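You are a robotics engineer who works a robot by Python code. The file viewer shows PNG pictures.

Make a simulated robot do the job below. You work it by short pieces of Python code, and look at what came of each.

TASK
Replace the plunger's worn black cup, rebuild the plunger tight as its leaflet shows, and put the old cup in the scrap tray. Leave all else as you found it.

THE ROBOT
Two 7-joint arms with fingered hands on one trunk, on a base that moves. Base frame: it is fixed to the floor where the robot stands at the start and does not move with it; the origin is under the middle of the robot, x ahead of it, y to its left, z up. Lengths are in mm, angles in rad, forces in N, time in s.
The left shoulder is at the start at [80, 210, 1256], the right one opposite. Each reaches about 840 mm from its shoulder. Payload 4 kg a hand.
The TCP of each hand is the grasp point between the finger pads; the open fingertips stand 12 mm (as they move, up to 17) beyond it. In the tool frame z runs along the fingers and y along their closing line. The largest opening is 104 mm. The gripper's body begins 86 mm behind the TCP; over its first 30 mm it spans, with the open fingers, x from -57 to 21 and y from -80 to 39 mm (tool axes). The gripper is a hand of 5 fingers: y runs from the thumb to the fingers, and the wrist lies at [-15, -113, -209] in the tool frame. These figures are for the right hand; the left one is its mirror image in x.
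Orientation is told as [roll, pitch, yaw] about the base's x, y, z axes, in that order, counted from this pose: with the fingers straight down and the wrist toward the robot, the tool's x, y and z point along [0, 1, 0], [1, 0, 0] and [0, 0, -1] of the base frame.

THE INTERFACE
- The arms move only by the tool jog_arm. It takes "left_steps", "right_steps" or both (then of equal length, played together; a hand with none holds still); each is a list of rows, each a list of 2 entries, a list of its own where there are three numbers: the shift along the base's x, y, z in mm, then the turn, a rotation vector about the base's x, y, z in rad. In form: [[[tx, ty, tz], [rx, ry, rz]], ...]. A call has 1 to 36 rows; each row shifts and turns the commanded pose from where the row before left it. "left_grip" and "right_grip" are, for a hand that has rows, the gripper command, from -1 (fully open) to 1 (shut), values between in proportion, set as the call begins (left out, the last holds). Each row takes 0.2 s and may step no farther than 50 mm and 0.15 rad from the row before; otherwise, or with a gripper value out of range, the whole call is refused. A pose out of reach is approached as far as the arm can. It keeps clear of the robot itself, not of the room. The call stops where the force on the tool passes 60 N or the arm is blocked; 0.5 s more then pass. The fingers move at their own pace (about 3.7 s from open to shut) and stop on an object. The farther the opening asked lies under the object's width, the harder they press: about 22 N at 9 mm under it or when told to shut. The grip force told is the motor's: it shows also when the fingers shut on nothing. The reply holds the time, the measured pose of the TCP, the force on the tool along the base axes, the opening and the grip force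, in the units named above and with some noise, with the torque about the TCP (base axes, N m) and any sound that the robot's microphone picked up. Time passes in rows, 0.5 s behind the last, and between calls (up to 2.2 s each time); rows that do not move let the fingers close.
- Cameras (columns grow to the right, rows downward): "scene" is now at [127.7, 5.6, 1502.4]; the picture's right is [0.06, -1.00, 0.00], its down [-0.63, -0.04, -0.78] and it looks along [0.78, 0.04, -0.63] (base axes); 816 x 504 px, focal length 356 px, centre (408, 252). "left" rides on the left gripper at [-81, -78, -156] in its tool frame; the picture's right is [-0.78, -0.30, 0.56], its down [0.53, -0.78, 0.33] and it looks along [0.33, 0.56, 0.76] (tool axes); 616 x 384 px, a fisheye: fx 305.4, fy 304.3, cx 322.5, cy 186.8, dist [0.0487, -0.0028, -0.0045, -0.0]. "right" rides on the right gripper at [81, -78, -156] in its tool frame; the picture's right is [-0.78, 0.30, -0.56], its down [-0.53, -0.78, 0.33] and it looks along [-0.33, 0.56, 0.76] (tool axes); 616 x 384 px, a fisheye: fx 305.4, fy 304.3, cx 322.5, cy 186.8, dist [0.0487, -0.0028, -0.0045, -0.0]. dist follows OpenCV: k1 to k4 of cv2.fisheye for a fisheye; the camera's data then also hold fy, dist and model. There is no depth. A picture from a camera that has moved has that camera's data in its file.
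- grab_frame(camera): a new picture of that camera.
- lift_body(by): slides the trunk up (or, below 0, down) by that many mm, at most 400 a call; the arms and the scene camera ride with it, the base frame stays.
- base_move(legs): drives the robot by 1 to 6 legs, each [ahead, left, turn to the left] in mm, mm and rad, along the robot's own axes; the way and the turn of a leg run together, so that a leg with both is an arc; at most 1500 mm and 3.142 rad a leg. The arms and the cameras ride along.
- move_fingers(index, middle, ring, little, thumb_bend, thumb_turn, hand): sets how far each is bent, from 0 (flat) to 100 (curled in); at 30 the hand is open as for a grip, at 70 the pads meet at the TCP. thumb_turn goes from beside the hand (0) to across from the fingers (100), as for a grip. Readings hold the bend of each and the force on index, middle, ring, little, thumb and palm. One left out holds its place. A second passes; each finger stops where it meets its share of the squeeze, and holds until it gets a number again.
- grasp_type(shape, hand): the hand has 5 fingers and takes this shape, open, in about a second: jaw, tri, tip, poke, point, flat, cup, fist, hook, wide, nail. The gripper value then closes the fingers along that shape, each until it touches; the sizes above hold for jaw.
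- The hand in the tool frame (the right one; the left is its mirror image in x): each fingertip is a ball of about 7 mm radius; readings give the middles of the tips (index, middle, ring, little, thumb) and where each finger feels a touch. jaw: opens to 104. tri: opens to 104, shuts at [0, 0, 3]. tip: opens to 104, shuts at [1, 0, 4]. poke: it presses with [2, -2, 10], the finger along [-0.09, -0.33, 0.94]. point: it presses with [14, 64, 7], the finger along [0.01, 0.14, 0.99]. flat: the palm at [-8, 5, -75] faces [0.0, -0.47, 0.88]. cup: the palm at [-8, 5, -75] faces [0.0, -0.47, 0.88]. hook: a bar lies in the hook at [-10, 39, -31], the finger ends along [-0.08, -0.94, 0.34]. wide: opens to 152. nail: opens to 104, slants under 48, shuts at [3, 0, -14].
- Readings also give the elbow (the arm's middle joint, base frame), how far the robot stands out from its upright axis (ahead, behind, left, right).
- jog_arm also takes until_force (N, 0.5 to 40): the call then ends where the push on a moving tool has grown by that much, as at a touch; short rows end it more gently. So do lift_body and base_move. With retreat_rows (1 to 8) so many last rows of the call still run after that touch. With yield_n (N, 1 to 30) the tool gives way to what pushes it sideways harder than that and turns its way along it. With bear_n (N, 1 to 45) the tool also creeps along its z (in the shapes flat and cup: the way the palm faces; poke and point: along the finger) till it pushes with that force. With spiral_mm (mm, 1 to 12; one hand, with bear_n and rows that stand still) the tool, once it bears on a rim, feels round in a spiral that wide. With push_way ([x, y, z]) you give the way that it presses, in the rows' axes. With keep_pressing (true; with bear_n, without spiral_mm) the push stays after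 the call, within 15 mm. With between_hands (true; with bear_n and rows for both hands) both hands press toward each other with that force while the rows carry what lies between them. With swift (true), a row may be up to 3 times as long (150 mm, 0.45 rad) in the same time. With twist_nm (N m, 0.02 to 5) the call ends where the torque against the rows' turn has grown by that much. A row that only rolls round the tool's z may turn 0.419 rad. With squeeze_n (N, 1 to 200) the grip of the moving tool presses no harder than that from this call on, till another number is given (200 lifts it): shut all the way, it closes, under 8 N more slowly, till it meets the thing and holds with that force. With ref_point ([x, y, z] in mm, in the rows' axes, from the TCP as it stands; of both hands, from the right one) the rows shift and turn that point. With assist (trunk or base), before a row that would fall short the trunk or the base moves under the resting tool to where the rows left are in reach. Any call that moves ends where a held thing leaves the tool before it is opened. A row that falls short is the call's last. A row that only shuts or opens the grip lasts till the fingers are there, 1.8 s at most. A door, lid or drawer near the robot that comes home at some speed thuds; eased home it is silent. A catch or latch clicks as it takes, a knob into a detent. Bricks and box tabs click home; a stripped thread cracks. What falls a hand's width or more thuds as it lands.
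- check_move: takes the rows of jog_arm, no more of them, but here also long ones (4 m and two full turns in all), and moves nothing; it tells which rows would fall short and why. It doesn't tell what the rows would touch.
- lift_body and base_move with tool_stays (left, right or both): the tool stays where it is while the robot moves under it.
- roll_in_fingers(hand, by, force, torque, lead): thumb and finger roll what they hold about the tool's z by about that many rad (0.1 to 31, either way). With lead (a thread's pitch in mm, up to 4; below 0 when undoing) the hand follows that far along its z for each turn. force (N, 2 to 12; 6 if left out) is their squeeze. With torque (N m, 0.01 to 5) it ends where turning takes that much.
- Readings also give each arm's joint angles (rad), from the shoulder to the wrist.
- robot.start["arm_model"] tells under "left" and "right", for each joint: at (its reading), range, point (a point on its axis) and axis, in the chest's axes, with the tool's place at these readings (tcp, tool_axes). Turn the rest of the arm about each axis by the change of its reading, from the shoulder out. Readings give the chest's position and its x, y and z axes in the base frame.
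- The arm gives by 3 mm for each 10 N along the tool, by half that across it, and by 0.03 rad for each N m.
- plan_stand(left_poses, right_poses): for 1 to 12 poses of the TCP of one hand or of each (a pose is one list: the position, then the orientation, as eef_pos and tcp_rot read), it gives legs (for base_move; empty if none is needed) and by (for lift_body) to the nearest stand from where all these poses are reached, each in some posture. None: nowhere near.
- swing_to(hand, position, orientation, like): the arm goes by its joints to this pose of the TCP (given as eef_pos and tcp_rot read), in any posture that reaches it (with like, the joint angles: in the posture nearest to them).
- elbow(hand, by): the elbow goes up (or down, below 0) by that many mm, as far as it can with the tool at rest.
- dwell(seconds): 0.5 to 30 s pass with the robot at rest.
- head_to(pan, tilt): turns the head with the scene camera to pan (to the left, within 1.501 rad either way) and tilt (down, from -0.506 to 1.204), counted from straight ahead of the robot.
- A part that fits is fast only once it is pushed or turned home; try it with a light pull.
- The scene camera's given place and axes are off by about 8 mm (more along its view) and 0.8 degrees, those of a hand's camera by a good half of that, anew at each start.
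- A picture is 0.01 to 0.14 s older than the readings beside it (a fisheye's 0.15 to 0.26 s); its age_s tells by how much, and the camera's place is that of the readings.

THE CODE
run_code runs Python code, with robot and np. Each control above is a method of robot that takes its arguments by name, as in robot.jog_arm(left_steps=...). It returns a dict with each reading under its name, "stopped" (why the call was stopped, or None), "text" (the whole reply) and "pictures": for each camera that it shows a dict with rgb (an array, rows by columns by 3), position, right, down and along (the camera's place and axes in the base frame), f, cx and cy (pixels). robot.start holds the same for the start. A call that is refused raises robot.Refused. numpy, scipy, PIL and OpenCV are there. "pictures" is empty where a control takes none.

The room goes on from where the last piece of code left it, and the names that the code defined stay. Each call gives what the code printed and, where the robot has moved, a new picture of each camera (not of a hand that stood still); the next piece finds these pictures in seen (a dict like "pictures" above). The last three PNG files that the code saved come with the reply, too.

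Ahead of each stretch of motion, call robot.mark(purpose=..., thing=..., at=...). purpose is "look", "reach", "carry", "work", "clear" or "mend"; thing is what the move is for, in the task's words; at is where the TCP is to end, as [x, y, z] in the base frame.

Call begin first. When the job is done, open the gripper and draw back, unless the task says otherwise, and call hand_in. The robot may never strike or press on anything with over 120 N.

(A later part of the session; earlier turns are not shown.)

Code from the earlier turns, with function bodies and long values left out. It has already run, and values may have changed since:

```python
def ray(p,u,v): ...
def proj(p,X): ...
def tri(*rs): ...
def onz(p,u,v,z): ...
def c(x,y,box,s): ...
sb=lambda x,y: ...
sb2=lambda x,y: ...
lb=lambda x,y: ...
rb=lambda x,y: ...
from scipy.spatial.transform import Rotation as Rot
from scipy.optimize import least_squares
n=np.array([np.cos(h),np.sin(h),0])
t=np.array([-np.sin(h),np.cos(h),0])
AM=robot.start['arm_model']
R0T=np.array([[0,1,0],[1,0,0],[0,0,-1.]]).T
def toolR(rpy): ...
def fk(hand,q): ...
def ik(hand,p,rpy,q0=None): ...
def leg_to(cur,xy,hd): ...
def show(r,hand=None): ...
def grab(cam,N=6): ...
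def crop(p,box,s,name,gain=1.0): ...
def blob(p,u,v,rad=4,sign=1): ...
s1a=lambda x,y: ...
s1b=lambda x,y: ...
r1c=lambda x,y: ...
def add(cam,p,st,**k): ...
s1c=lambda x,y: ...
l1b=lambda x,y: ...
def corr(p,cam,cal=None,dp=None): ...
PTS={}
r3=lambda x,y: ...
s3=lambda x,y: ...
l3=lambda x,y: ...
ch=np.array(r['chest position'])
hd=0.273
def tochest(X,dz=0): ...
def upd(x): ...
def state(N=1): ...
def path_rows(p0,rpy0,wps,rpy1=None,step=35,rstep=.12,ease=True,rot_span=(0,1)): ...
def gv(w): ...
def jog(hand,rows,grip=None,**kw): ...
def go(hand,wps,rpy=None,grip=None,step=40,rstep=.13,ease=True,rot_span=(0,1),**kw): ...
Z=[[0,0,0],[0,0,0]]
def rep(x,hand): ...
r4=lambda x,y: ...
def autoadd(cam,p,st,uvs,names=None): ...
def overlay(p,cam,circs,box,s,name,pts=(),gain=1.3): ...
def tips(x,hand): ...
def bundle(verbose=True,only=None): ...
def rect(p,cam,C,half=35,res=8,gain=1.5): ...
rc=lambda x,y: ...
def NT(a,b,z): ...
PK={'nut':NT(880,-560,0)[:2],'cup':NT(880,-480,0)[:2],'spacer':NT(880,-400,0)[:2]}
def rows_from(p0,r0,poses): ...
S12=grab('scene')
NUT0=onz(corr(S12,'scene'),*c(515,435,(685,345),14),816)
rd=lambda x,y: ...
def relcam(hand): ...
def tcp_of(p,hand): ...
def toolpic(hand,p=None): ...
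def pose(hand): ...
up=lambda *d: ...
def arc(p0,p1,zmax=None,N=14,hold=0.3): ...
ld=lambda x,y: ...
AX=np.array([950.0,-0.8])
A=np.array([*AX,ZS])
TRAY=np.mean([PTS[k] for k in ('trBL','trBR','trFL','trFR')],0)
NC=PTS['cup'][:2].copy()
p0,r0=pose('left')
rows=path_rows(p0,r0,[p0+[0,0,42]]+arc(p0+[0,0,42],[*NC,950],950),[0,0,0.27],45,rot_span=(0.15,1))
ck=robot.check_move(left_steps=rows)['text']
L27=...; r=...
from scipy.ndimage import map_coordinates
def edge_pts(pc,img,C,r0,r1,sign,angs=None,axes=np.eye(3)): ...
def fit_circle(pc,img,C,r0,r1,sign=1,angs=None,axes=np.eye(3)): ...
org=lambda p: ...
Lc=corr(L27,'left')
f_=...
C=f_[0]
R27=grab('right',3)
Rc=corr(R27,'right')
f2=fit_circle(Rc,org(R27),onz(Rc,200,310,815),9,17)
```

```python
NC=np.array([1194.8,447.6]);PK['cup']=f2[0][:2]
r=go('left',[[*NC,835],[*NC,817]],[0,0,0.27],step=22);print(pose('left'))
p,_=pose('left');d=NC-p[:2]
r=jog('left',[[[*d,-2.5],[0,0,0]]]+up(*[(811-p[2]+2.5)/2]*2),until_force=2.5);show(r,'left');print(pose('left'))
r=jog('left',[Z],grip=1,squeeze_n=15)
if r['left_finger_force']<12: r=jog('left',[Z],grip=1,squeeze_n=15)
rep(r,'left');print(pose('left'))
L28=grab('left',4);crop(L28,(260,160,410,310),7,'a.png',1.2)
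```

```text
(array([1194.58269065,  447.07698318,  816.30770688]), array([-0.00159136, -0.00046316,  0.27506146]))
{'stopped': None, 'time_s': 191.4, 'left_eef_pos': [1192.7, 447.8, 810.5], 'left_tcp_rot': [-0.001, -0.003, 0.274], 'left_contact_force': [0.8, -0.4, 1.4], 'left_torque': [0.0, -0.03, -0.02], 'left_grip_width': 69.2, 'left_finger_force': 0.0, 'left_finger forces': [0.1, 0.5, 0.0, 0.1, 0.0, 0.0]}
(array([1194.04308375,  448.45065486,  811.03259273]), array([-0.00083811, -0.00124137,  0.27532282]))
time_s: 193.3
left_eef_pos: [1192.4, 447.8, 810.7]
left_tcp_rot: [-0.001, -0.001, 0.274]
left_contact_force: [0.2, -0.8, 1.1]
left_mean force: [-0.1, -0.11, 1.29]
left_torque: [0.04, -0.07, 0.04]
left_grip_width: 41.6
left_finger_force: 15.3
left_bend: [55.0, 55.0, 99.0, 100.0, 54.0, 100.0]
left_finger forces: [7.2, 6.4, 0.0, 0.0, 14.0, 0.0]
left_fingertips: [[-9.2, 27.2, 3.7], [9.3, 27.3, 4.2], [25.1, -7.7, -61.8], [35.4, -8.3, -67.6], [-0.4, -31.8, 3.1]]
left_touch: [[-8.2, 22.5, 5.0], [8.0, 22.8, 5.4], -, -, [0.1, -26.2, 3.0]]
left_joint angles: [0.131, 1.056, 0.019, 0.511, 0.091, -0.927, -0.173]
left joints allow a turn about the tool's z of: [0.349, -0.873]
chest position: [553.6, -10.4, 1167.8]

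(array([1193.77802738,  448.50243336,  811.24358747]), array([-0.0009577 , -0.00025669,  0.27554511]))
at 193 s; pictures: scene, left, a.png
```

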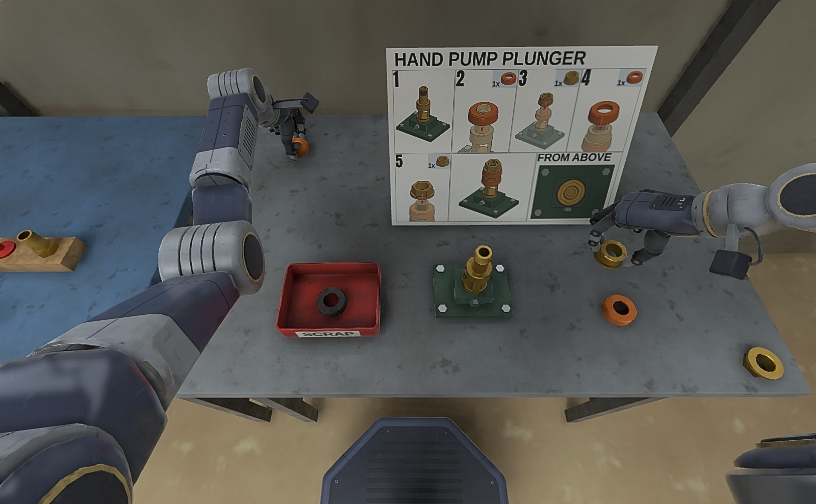

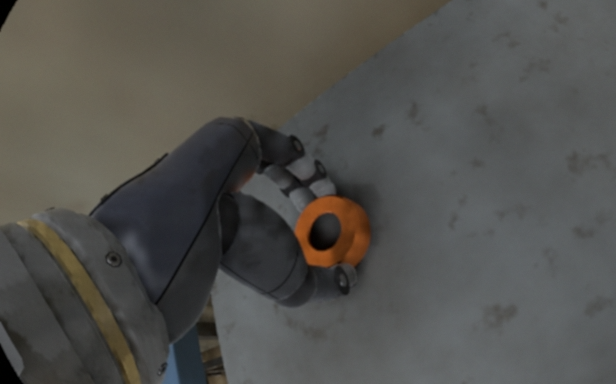

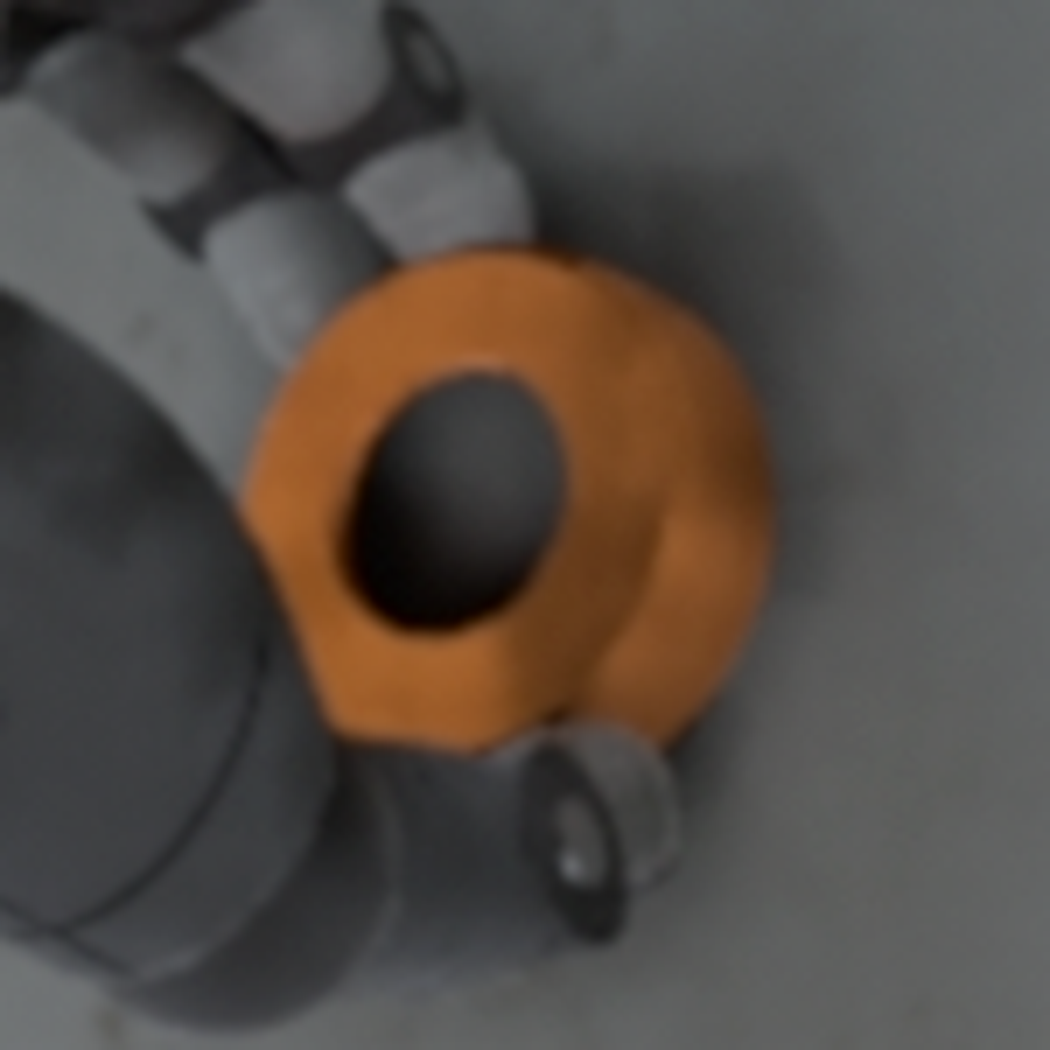

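```python
def hole_in_tool(p,hand,z=-4):
    T=corr(toolpic(hand),hand);return fit_circle(T,org(p),[0,-1,z],9,17)
print(hole_in_tool(L28,'left'))
robot.mark(purpose='carry',thing="new cup",at=[950,-1,890])
r=upd(robot.lift_body(by=90));show(r,'left')
L29=grab('left',2);h29=hole_in_tool(L29,'left');print(h29)
if r['left_finger_force']>10 and np.linalg.norm(h29[0][:2]-hole_in_tool(L28,'left')[0][:2])<1.5:
    p0,r0=pose('left');c1=NT(900,100,985);p1=np.r_[AX,957]
    w=[(1-u)**2*p0+2*u*(1-u)*c1+u*u*p1 for u in np.linspace(0,1,21)[1:]]
    rows=path_rows(p0,r0,w,[0,0,-0.6],42)+[Z,Z]
    ck=robot.check_move(left_steps=rows)['text'];print(ck)
    if ck.startswith('every row'):
        r=jog('left',rows);rep(r,'left');print(pose('left'))
        L30=grab('left',4);crop(L30,(260,160,460,340),6,'a.png',1.3);print(hole_in_tool(L30,'left'))
        R30=grab('right',3);crop(R30,(125,0,245,110),8,'b.png',1.4)
```

```text
(array([-1.67, -1.14, -4.  ]), np.float64(11.88), 0.38)
{'stopped': None, 'time_s': 194.9, 'left_eef_pos': [1193.1, 448.4, 899.8], 'left_tcp_rot': [-0.001, 0.001, 0.274], 'left_contact_force': [-0.2, -0.5, 0.2], 'left_torque': [0.02, 0.0, -0.04], 'left_grip_width': 41.1, 'left_finger_force': 15.2, 'left_finger forces': [7.3, 6.9, 0.1, 0.0, 14.1, 0.1]}
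(array([-1.22, -1.88, -4.  ]), np.float64(12.14), 0.23)
every row is in reach
left fingertips at the last pose, as now bent (base frame): [[965.0, -23.0, 954.0], [975.0, -8.0, 954.0], [958.0, 23.0, 1024.0], [964.0, 33.0, 1029.0], [922.0, 18.0, 955.0]]
time_s: 199.3
left_eef_pos: [946.4, 1.5, 958.0]
left_tcp_rot: [0.001, 0.001, -0.601]
left_contact_force: [0.5, 0.3, 0.0]
left_mean force: [0.47, -0.31, -0.12]
left_torque: [0.0, 0.02, -0.01]
left_grip_width: 40.9
left_finger_force: 14.8
left_bend: [55.0, 55.0, 100.0, 100.0, 53.0, 100.0]
left_finger forces: [7.2, 7.0, 0.1, 0.0, 14.3, 0.0]
left_fingertips: [[-9.2, 27.2, 3.7], [9.3, 27.3, 4.2], [24.9, -4.6, -65.6], [36.8, -5.6, -71.4], [1.2, -32.2, 3.7]]
left_touch: [[-7.2, 21.5, 4.3], [8.4, 22.5, 3.9], -, -, [0.5, -26.2, 3.9]]
left_joint angles: [-0.382, 0.396, -0.398, 1.845, 0.19, -1.555, -0.009]
left joints allow a turn about the tool's z of: [3.316, -3.491]
chest position: [553.1, -11.8, 1258.4]

(array([946.87939537,   0.09555318, 957.48300648]), array([ 0.00246839, -0.00240643, -0.59873223]))
(array([-0.92, -1.9 , -4.  ]), np.float64(12.1), 0.26)
at 199 s; pictures: scene, right, left, a.png, b.png
```

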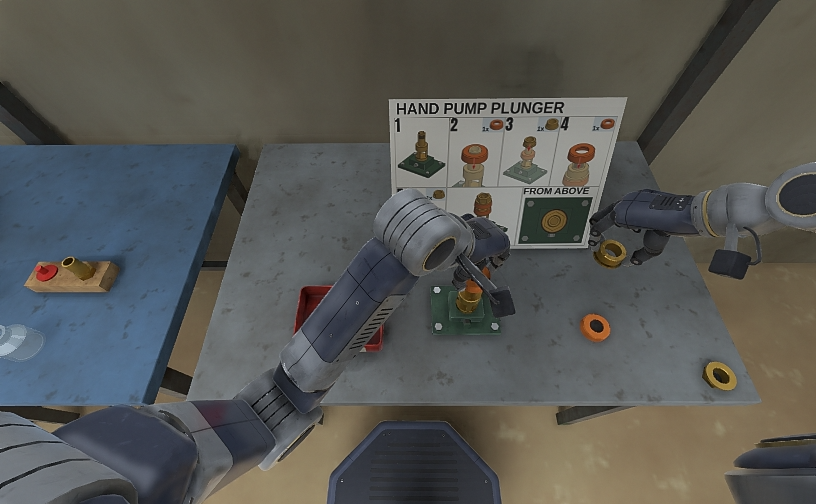

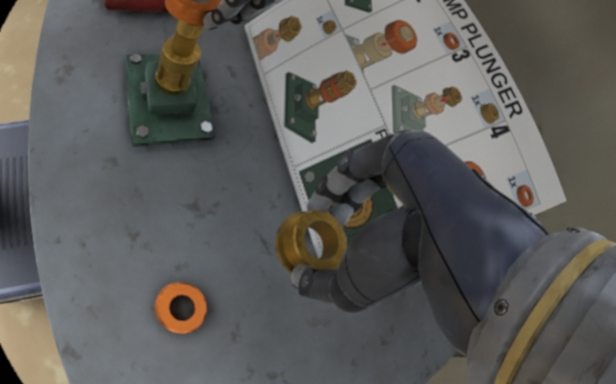

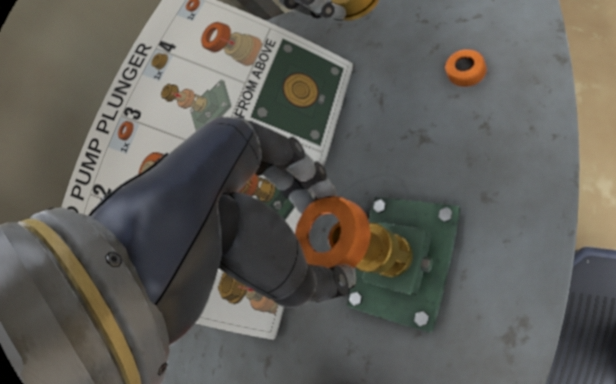

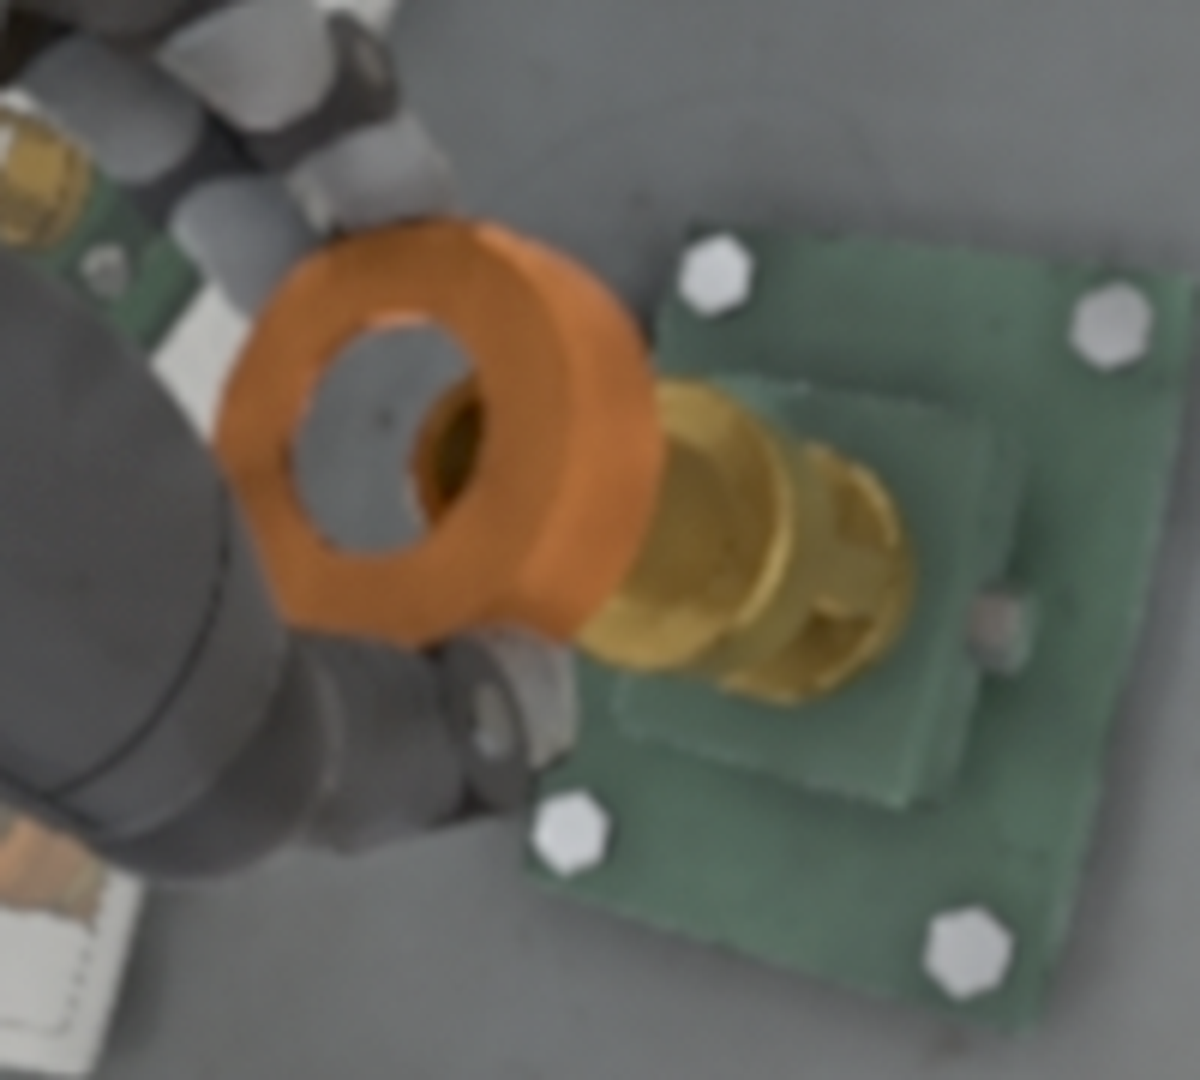

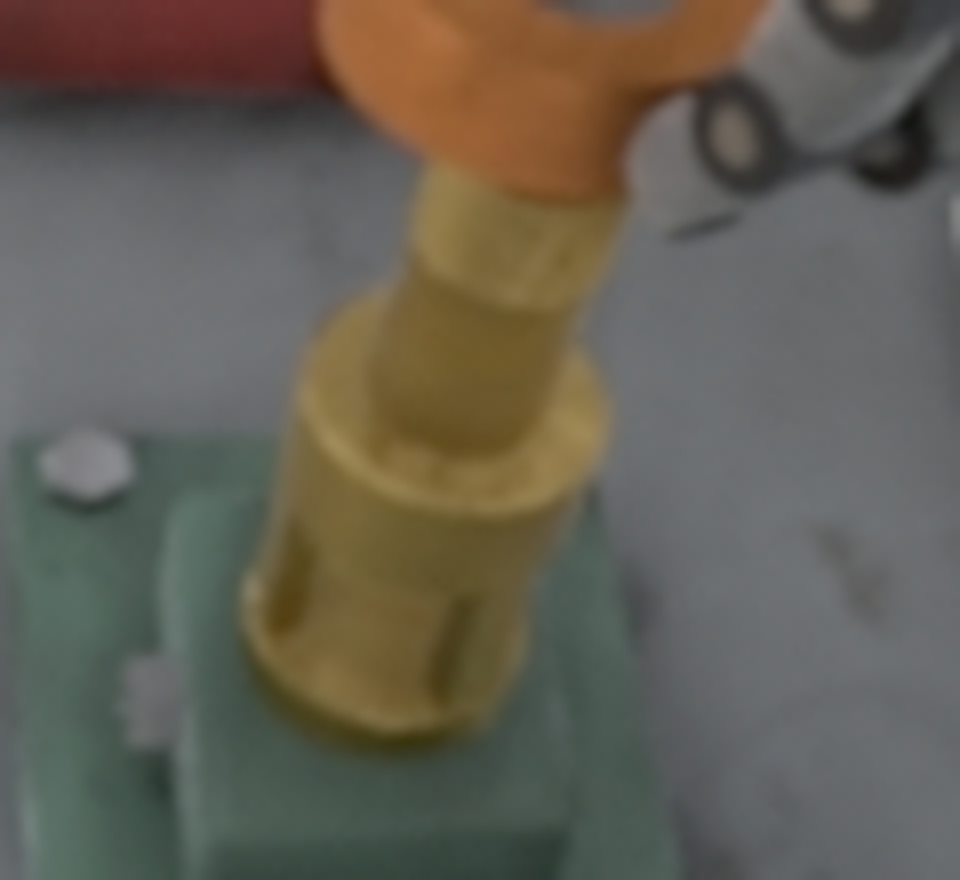

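```python
def tcp_for(off,yaw,z): return np.r_[AX-(toolR([0,0,yaw])@np.r_[off,0])[:2],z]
tg=tcp_for([-0.3,-1.5],-0.6,934);print(tg)
p0,r0=pose('left')
r=jog('left',path_rows(p0,r0,[[*tg[:2],947],tg],[0,0,-0.6],10)+[Z]);show(r,'left');print(pose('left'))
L31=grab('left',4);overlay(L31,'left',[(A,7.5),(A,12)],(285,185,385,285),10,'a.png')
R31=grab('right',3);crop(R31,(135,0,235,80),10,'b.png',1.4)
```

```text
[951.40739616  -1.39936303 934.        ]
{'stopped': None, 'time_s': 200.5, 'left_eef_pos': [953.9, -1.7, 934.9], 'left_tcp_rot': [-0.001, -0.001, -0.601], 'left_contact_force': [0.3, -1.0, -0.2], 'left_torque': [-0.02, 0.03, 0.01], 'left_grip_width': 40.9, 'left_finger_force': 15.3, 'left_finger forces': [7.1, 7.0, 0.0, 0.0, 14.3, 0.0]}
(array([952.63899672,  -2.51150298, 933.50328993]), array([ 0.00031472,  0.00034414, -0.59847606]))
at 201 s; pictures: scene, left, a.png, b.png
```

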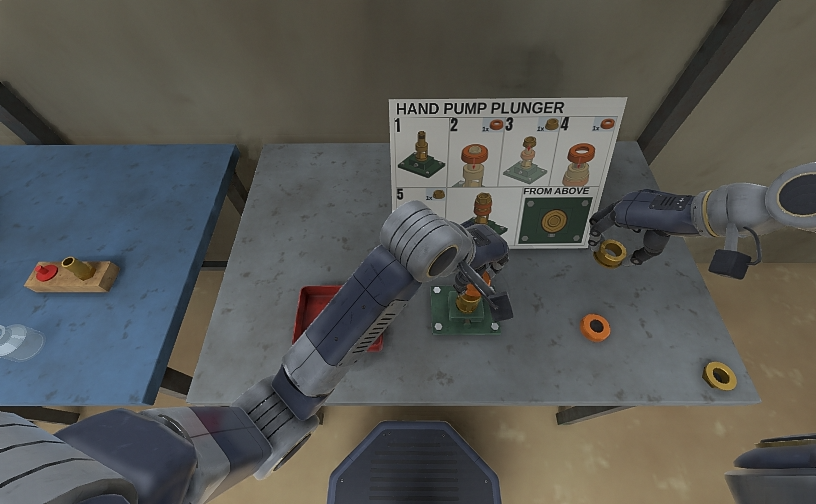

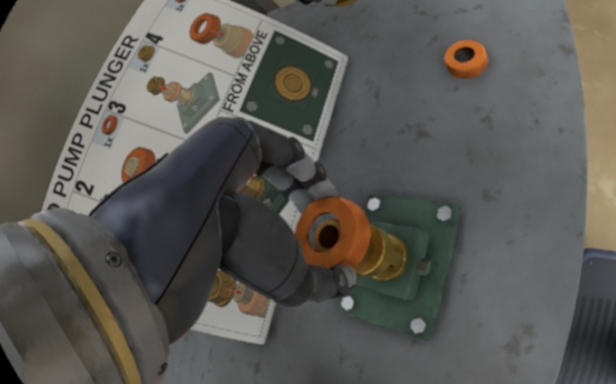

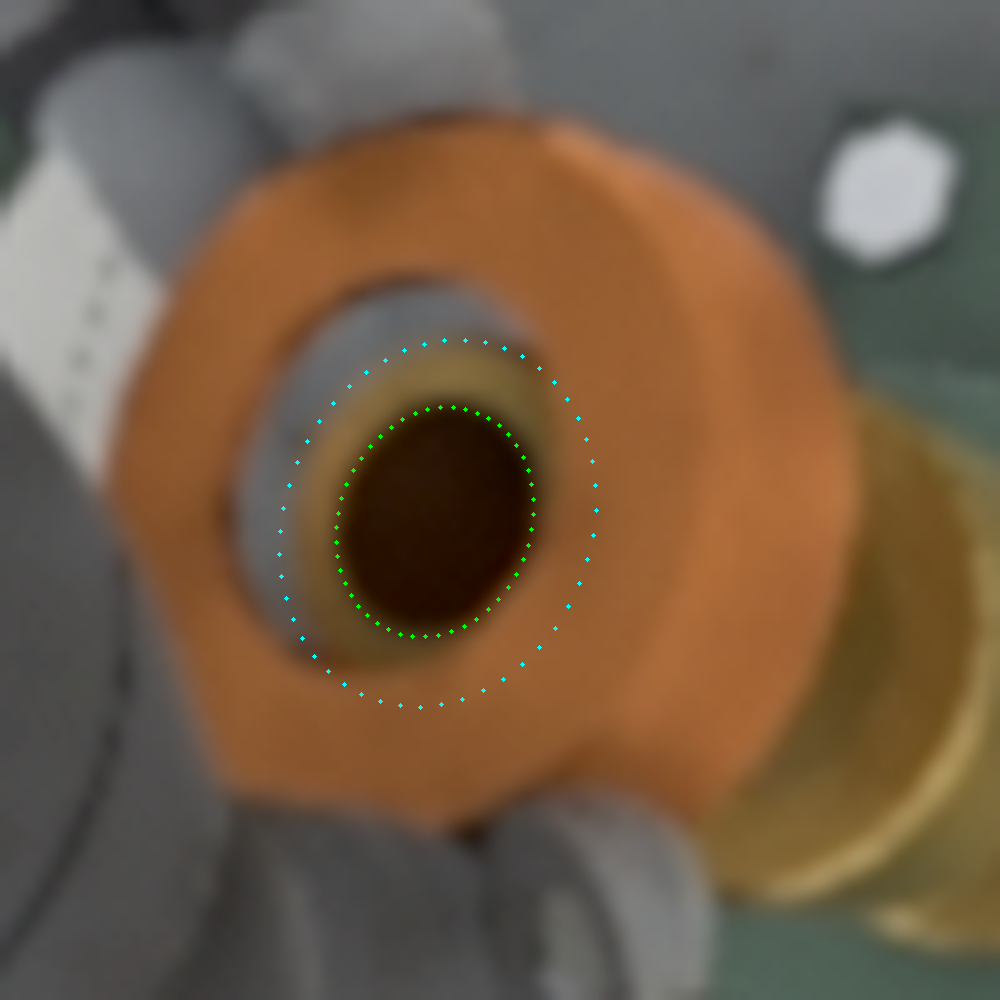

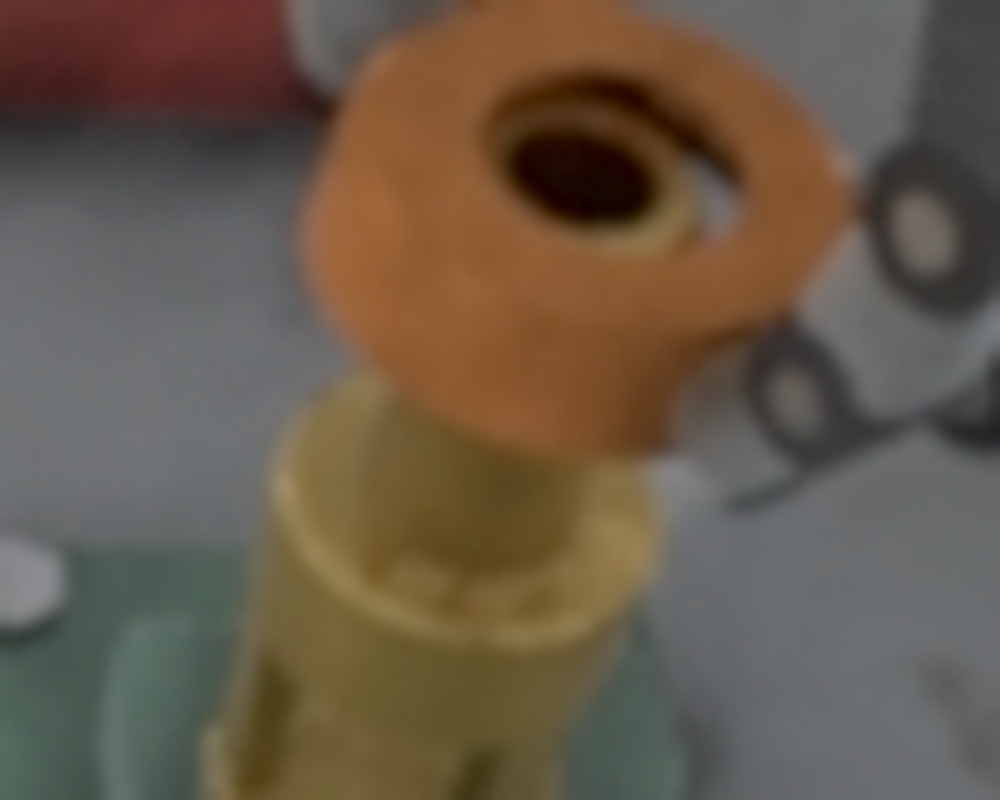

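```python
X1=tri(ray(corr(L31,'left'),*c(388,470,(285,185),10)),ray(corr(R31,'right'),*c(618,160,(135,0),10)));X2=tri(ray(corr(L31,'left'),*c(437,518,(285,185),10)),ray(corr(R31,'right'),*c(582,178,(135,0),10)));print(X1,X2)
d=(tg-pose('left')[0])[:2];print(d)
r=jog('left',[[[*d,-0.5],[0,0,0]]]+up(-2,-3,-4,-5,-5,-5,-5,-5,-4,-3,-2,-2,-2,-2),until_force=6);rep(r,'left');print(pose('left'))
L32=grab('left',3);crop(L32,(250,160,420,320),6,'a.png',1.3)
R32=grab('right',3);overlay(R32,'right',[(A+[0,0,-53],25.6),(A+[0,0,-38],12.8)],(135,0,235,100),10,'b.png')
```

```text
(array([950.9,  -2.7, 938.2]), [0.1, 0.1]) (array([948.6,  -1.4, 934.1]), [0.0, 0.0])
[-1.23160055  1.11213995]
time_s: 204.1
left_eef_pos: [951.3, -1.3, 891.7]
left_tcp_rot: [0.0, -0.002, -0.598]
left_contact_force: [0.5, 0.3, 1.7]
left_torque: [-0.01, 0.04, 0.01]
left_grip_width: 40.8
left_finger_force: 15.0
left_bend: [55.0, 55.0, 100.0, 100.0, 52.0, 100.0]
left_finger forces: [7.6, 7.8, 0.1, 0.0, 14.2, 0.0]
left_fingertips: [[-8.6, 26.9, 4.0], [8.1, 27.2, 4.6], [24.9, -4.6, -65.6], [36.8, -5.6, -71.4], [1.2, -31.6, 3.1]]
left_touch: [[-6.8, 22.8, 3.4], [6.0, 22.7, 3.9], -, -, [0.7, -26.9, 4.0]]
left_joint angles: [-0.367, 0.272, -0.408, 1.728, 0.155, -1.326, -0.061]
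left joints allow a turn about the tool's z of: [3.142, -3.316]
chest position: [553.1, -11.9, 1258.3]
stopped in row 15 (left hand): the force on the tool changed by as much as was asked; the commanded pose now lies on the row's line, as far along as the tool got

(array([952.42319893,  -0.862222  , 891.18272875]), array([ 0.00060652,  0.00089184, -0.59989062]))
at 204 s; pictures: scene, left, a.png, b.png
```

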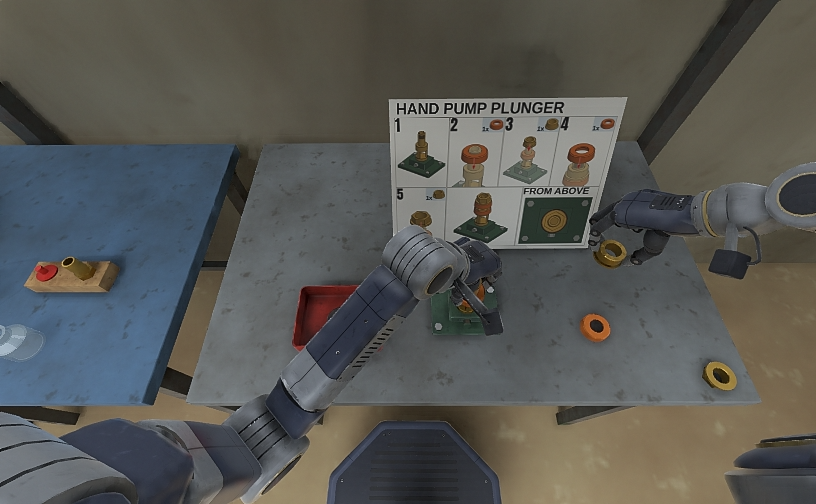

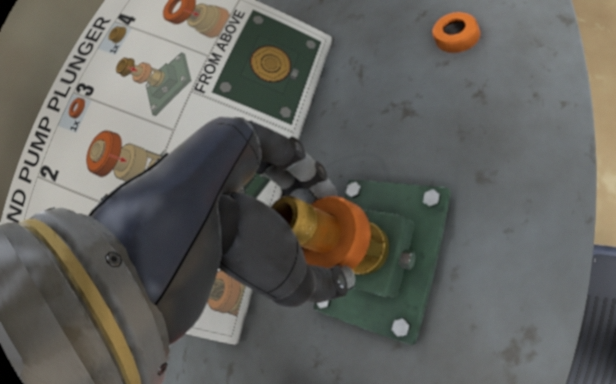

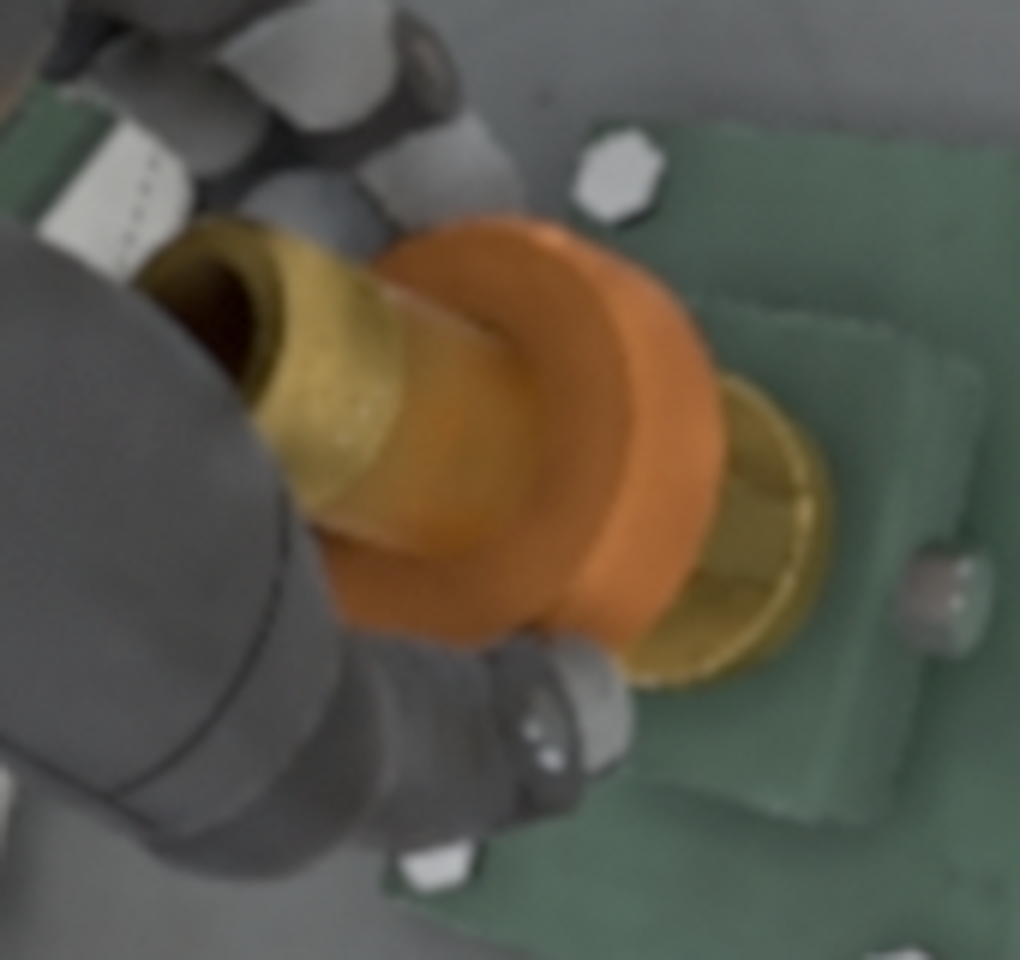

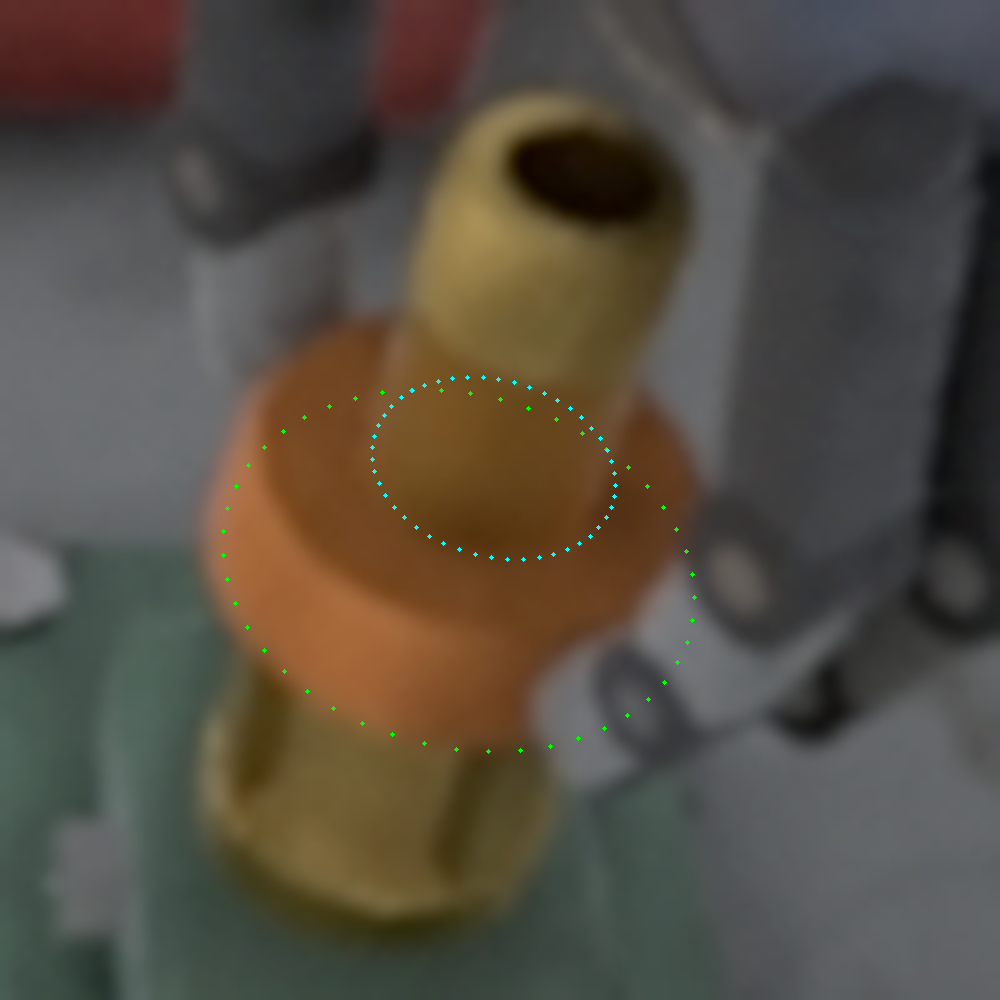

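```python
Sc=corr(S12,'scene')
cn=[onz(Sc,*c(*a,(685,345),14),800) for a in ((275,315),(243,455),(395,614))]
fl=fit_circle(Sc,S12['rgb'][...,0].astype(float)-S12['rgb'][...,2],NUT0,20,28,-1);print(cn,fl)
print([ (np.linalg.norm((x-fl[0])[:2]).round(1),np.arctan2(*(x-fl[0])[1::-1]).round(2),(np.arctan2(*(x-fl[0])[1::-1])%(np.pi/3)).round(2)) for x in cn])
U=np.array([0,0,1.])
def rpy_of(y,z):
    y=np.array(y)/np.linalg.norm(y);z=np.array(z)/np.linalg.norm(z)
    return Rot.from_matrix(np.stack([np.cross(y,z),y,z],1)@R0T.T).as_euler('xyz')
def chest_rpy(rpy): return (Rot.from_euler('z',-hd)*Rot.from_euler('xyz',rpy)).as_euler('xyz')
def joints_xyz(hand,q):
    m=AM[hand];out=[]
    for j in (3,5):
        p=np.array(m['point'][j],float)
        for i in range(j-1,-1,-1):
            o=np.array(m['point'][i]);p=o+Rot.from_rotvec(np.array(m['axis'][i])*(q[i]-m['at'][i])).apply(p-o)
        X=Rot.from_euler('z',hd).apply(p)+ch;out.append([round(X@n),round(X@t),round(X[2])])
    return out
qL=np.array(r['left_joint angles'])
for bL in (45,30):
  for HP in (NT(890,-40,1000),NT(900,-60,1020)):
    b=np.radians(bL);oL=rpy_of(n*np.cos(b)+U*np.sin(b),-t);oR=rpy_of(n*np.sin(b)-U*np.cos(b),t)
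    for hand,o,X,q0 in (('left',oL,HP,qL),('left',oL,HP+t*80,qL),('right',oR,HP,np.array([0.3,.4,-.6,2,0,-1.2,0])),('right',oR,HP,np.array(r['right_joint angles']))):
        q,e=ik(hand,tochest(X),chest_rpy(o),q0);print(bL,X[2],hand,q,e,joints_xyz(hand,q))
for yaw in (-0.8,-0.3,0.3,0.8):
  for q0 in (np.array([0.8,0,0,2,0,-1.2,0]),np.array(r['right_joint angles'])):
    q,e=ik('right',tochest([945,-456,812]),[0,0,yaw-hd],q0);print(yaw,q,e,joints_xyz('right',q))
```

```text
[array([ 959.7, -439.1,  800. ]), array([ 939.8, -432.8,  800. ]), array([ 924.3, -448.4,  800. ])] (array([ 944.55, -453.86,  816.  ]), np.float64(24.2), 0.19)
[(np.float64(21.2), np.float64(0.77), np.float64(0.77)), (np.float64(21.6), np.float64(1.79), np.float64(0.75)), (np.float64(21.0), np.float64(2.88), np.float64(0.78))]
45 1000.0 left [ 0.35 -0.11  0.14  1.44  2.01 -1.67 -0.89] 0.0 [[559, 30, 961], [820, 169, 910]]
45 1000.0 left [ 0.38  0.05  0.39  1.3   1.94 -1.92 -0.77] 0.0 [[607, 42, 956], [821, 248, 910]]
45 1000.0 right [ 0.42 -0.19 -0.87  1.99  0.6  -0.99  1.44] 0.0 [[538, -355, 964], [798, -250, 1070]]
45 1000.0 right [ 0.57  1.18 -2.16  1.99  2.84  0.53  0.57] 0.0 [[835, -536, 1153], [798, -249, 1070]]
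45 1020.0 left [ 0.32 -0.12  0.09  1.51  2.03 -1.57 -0.87] 0.0 [[555, 31, 961], [829, 150, 928]]
45 1020.0 left [ 0.35  0.02  0.33  1.39  1.98 -1.81 -0.74] 0.0 [[598, 40, 956], [831, 228, 929]]
45 1020.0 right [ 0.35 -0.12 -0.76  2.03  0.65 -1.07  1.48] 0.0 [[555, -365, 960], [809, -268, 1088]]
45 1020.0 right [ 0.61  1.31 -2.17  2.03  2.84  0.49  0.66] 0.0 [[837, -551, 1191], [810, -270, 1088]]
30 1000.0 left [ 0.39 -0.18  0.14  1.57  1.9  -1.58 -0.62] 0.0 [[541, 20, 965], [799, 171, 932]]
30 1000.0 left [ 0.42 -0.01  0.38  1.42  1.85 -1.83 -0.52] 0.0 [[591, 35, 957], [800, 249, 929]]
30 1000.0 right [ 0.22 -0.02 -0.72  1.98  0.64 -1.16  1.8 ] 0.0 [[584, -378, 957], [821, -251, 1091]]
30 1000.0 right [ 0.39  1.5  -2.25  1.98  2.84  0.43  1.14] 0.0 [[878, -499, 1249], [820, -249, 1091]]
30 1020.0 left [ 0.36 -0.19  0.08  1.64  1.91 -1.47 -0.59] 0.0 [[537, 22, 966], [809, 149, 950]]
30 1020.0 left [ 0.39 -0.04  0.32  1.51  1.88 -1.73 -0.48] 0.0 [[581, 33, 958], [809, 228, 949]]
30 1020.0 right [ 0.21  0.03 -0.64  2.02  0.69 -1.26  1.81] 0.0 [[598, -380, 956], [831, -270, 1111]]
30 1020.0 right [ 0.47  1.58 -2.23  2.02  2.84  0.36  1.16] 0.0 [[866, -520, 1272], [830, -269, 1111]]
-0.8 [ 0.95 -0.05  0.16  1.77  0.03 -1.07 -0.04] 0.0 [[590, -340, 958], [720, -603, 1023]]
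-0.8 [ 1.85  1.44 -2.45  1.77  0.21 -0.77  1.94] 0.0 [[511, -654, 1232], [719, -602, 1022]]
-0.3 [ 1.07  0.04  0.24  1.68  0.43 -1.25 -0.78] 0.0 [[608, -361, 956], [683, -645, 1020]]
-0.3 [ 1.85  1.55 -2.55  1.67 -0.06 -0.3   1.86] 5.3 [[513, -655, 1267], [687, -648, 1022]]
0.3 [ 1.23  0.25  0.19  1.46  0.59 -1.6  -1.39] 0.0 [[629, -421, 961], [672, -712, 1021]]
0.3 [ 1.85  1.53 -2.48  1.45  2.84 -0.28 -1.54] 13.1 [[511, -655, 1260], [687, -712, 1023]]
0.8 [ 1.3   0.43  0.07  1.22  0.6  -1.83 -1.78] 0.0 [[637, -472, 976], [697, -764, 1019]]
0.8 [ 1.85  1.44 -2.34  1.22  2.65 -0.76 -1.84] 0.0 [[510, -653, 1231], [694, -766, 1021]]
at 204 s; pictures: none, as the robot has not moved
```

```python
b=np.radians(35);oL=rpy_of(n*np.cos(b)+U*np.sin(b),-t);oR=rpy_of(n*np.sin(b)-U*np.cos(b),t);HP=NT(900,-50,1010)
p0,r0=pose('left');LW=HP+t*80
ll=up(8,18,24,22)+path_rows(p0+[0,0,72],r0,arc(p0+[0,0,72],LW,1012),oL,36,ease=True)
tgS=tcp_for([-0.3,-1.0],1.2,960)
rr=[Z]*8+path_rows(*pose('right'),[tgS],[0,0,1.2],32)+[Z,Z]
N=max(len(ll),len(rr));ll+=[Z]*(N-len(ll));rr+=[Z]*(N-len(rr))
ck=robot.check_move(left_steps=ll,right_steps=rr)['text'];print(N,ck)
if ck.startswith('every row'):
    robot.mark(purpose='clear',thing="new cup",at=LW.round().tolist())
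    r=jog('left',[Z],grip=gv(66),squeeze_n=15);show(r,'left')
    robot.mark(purpose='carry',thing="brass spacer",at=[950,-1,909])
    r=upd(robot.jog_arm(left_steps=ll,right_steps=rr));print(r['text']);print(pose('right'),tgS)
    L33=grab('left',4);R33=grab('right',4);crop(R33,(210,150,400,320),6,'a.png',1.3)
```

```text
22 every row is in reach
left fingertips at the last pose, as now bent (base frame): [[874.0, 273.0, 1032.0], [884.0, 276.0, 1019.0], [849.0, 339.0, 986.0], [854.0, 345.0, 976.0], [834.0, 263.0, 990.0]]
right fingertips at the last pose, as now bent (base frame): [[951.0, 23.0, 956.0], [967.0, 17.0, 956.0], [972.0, -14.0, 1026.0], [983.0, -20.0, 1031.0], [942.0, -25.0, 957.0]]
{'stopped': None, 'time_s': 205.5, 'left_eef_pos': [950.4, -1.9, 889.5], 'left_tcp_rot': [0.0, 0.0, -0.598], 'left_contact_force': [-0.4, 0.1, -0.2], 'left_torque': [0.01, -0.02, -0.02], 'left_grip_width': 67.3, 'left_finger_force': 0.1, 'left_finger forces': [0.0, 0.1, 0.0, 0.0, 0.0, 0.1]}
time_s: 210.5
left_eef_pos: [856.9, 275.3, 1010.8]
left_tcp_rot: [-1.57, -0.615, 0.276]
left_contact_force: [0.2, -0.1, 0.2]
left_torque: [-0.02, 0.0, 0.01]
left_grip_width: 67.4
left_finger_force: 0.1
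left_shape: tri
left_bend: [45.0, 44.0, 95.0, 96.0, 44.0, 100.0]
left_finger forces: [0.1, 0.0, 0.0, 0.0, 0.1, 0.0]
left_fingertips: [[-8.6, 40.1, 4.1], [8.5, 39.5, 4.8], [24.9, -7.1, -55.9], [36.5, -7.7, -61.7], [-0.1, -41.6, 3.0]]
left_joint angles: [0.387, 0.007, 0.363, 1.424, 1.902, -1.803, -0.581]
left_elbow: [561.1, 196.9, 953.4]
right_eef_pos: [952.6, 0.9, 960.7]
right_tcp_rot: [-0.002, 0.004, 1.196]
right_contact_force: [-0.4, -0.9, -1.5]
right_torque: [0.01, 0.04, 0.01]
right_grip_width: 31.7
right_finger_force: 15.8
right_shape: tri
right_bend: [58.0, 59.0, 100.0, 100.0, 56.0, 100.0]
right_finger forces: [8.1, 7.3, 0.1, 0.1, 14.7, 0.0]
right_fingertips: [[9.3, 21.8, 4.4], [-8.5, 22.9, 3.8], [-25.7, -4.7, -65.6], [-36.7, -5.8, -70.2], [0.4, -25.6, 2.4]]
right_touch: [[7.3, 18.5, 3.9], [-6.9, 17.2, 4.1], -, -, [-0.2, -21.1, 3.2]]
right_joint angles: [0.988, 1.492, -1.902, 2.094, 1.117, -0.707, 0.344]
right_elbow: [899.3, -402.0, 1238.1]
left joints allow a turn about the tool's z of: [0.524, -1.396]
right joints allow a turn about the tool's z of: [2.269, -3.316]
trunk travel left (down, up): [-633.0, 207.0]
robot x, y, heading: [547.0, -13.6, 0.277]
stands out: [453.0, 270.0, 459.0, 537.0]
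chest position: [551.6, -12.1, 1257.3]
chest axes: [[0.9629, 0.2698, -0.002], [-0.2698, 0.9629, 0.0003], [0.002, 0.0002, 1.0]]
head pan, tilt: [0.0, 1.021]
(array([951.86232322,  -0.74803523, 960.5654148 ]), array([-0.00241968,  0.00313208,  1.1964298 ])) [950.08274603   0.24074641 960.        ]
at 211 s; pictures: scene, right, left, a.png
```

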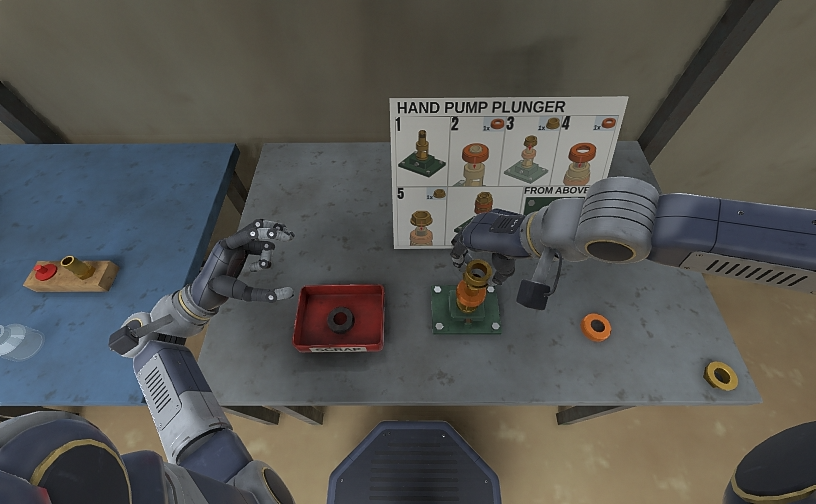

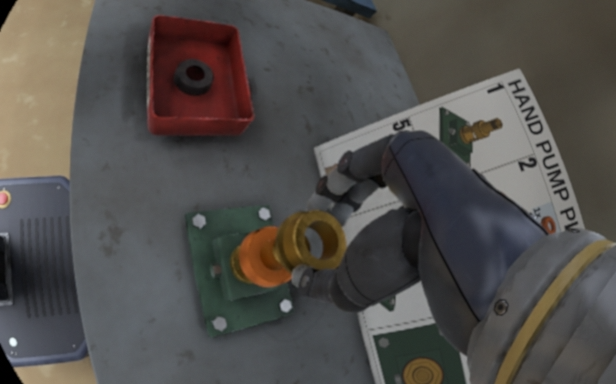

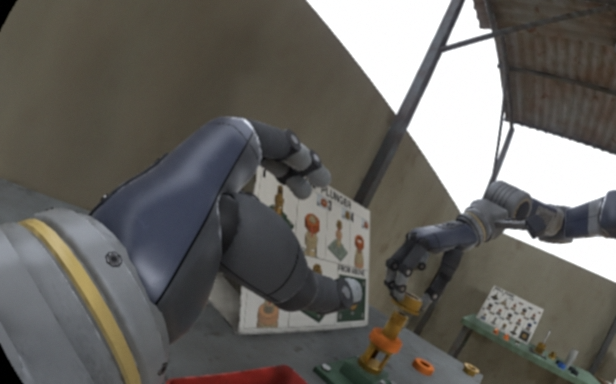

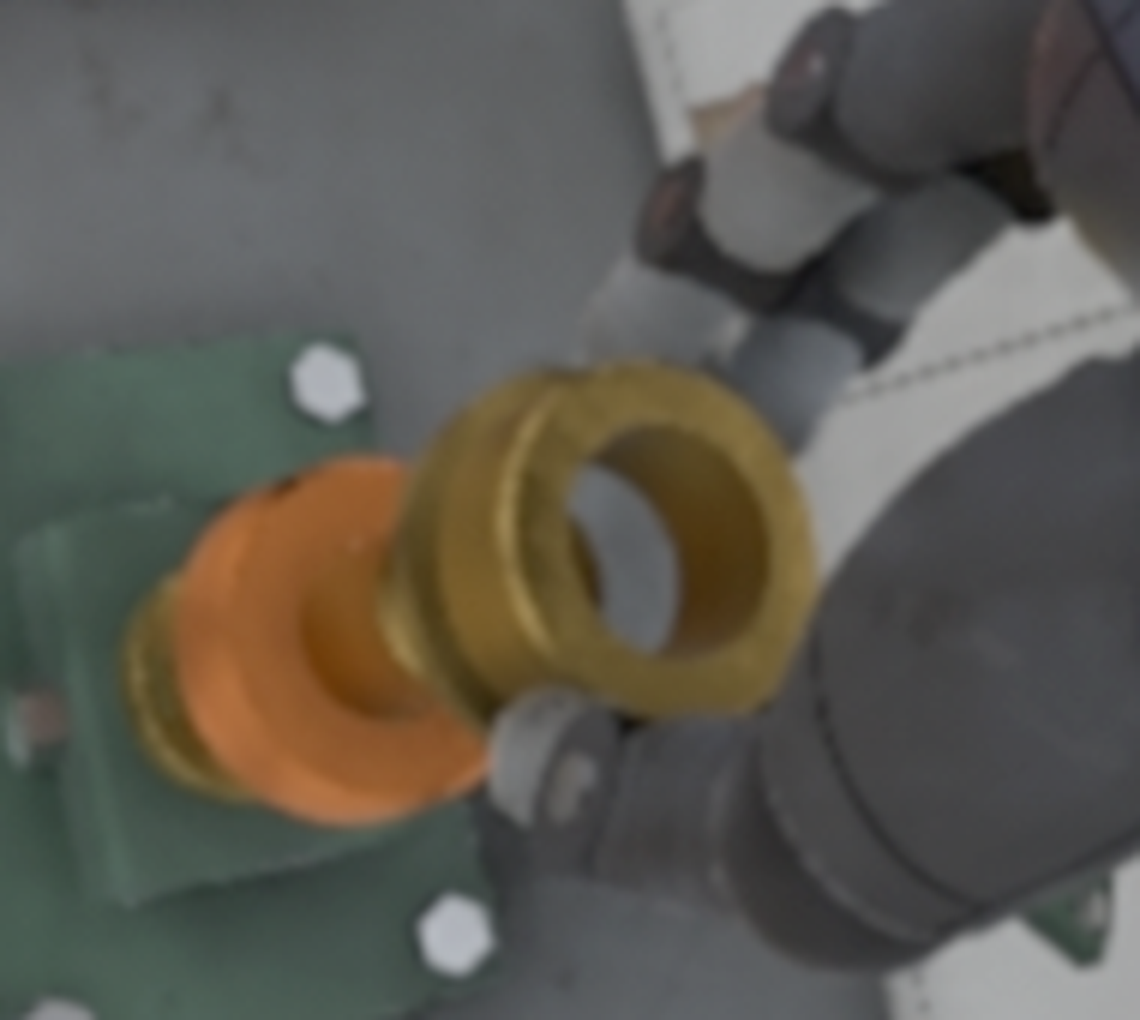

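```python
tg=np.array([949.7,-0.2,951])
r=jog('right',path_rows(*pose('right'),[tg],[0.002,-0.002,1.2],6)+[Z]);p,_=pose('right');print(p,_)
d=(tg-p)[:2];d=d if np.linalg.norm(d)>.7 else d*0
r=jog('right',[[[*d,-1],[0,0,0]]]+up(-2,-2,-2,-3,-4,-5,-5,-5,-4,-3,-2,-2,-2,-2,-2),until_force=6);rep(r,'right');print(pose('right'))
R34=grab('right',3);crop(R34,(230,150,400,320),6,'a.png',1.3)
L34=grab('left',4);crop(L34,(340,270,450,384),8,'b.png',1.3)
```

```text
[950.65780328  -0.4779478  949.66434485] [ 0.00278702 -0.00252525  1.20268195]
time_s: 216.0
right_eef_pos: [949.5, -0.1, 909.9]
right_tcp_rot: [0.001, -0.004, 1.205]
right_contact_force: [3.4, 1.1, 1.1]
right_torque: [0.02, 0.01, 0.0]
right_grip_width: 32.2
right_finger_force: 16.3
right_bend: [58.0, 58.0, 100.0, 100.0, 56.0, 100.0]
right_finger forces: [9.0, 8.6, 0.1, 0.0, 14.0, 0.1]
right_fingertips: [[9.2, 24.1, 4.0], [-9.2, 22.9, 4.1], [-25.7, -4.7, -65.6], [-36.7, -5.8, -70.2], [0.4, -25.6, 2.4]]
right_touch: [[7.5, 18.6, 3.0], [-7.5, 19.0, 4.4], -, -, [-1.2, -20.6, 3.5]]
right_joint angles: [0.998, 1.344, -2.032, 2.019, 0.942, -0.642, 0.332]
right joints allow a turn about the tool's z of: [1.571, -0.175]
chest position: [552.7, -10.7, 1258.6]
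stopped in row 16 (right hand): the force on the tool changed by as much as was asked; the commanded pose now lies on the row's line, as far along as the tool got

(array([947.72039307,  -0.50924395, 909.43278893]), array([ 0.00245841, -0.00298408,  1.20492544]))
at 216 s; pictures: scene, right, a.png, b.png
```

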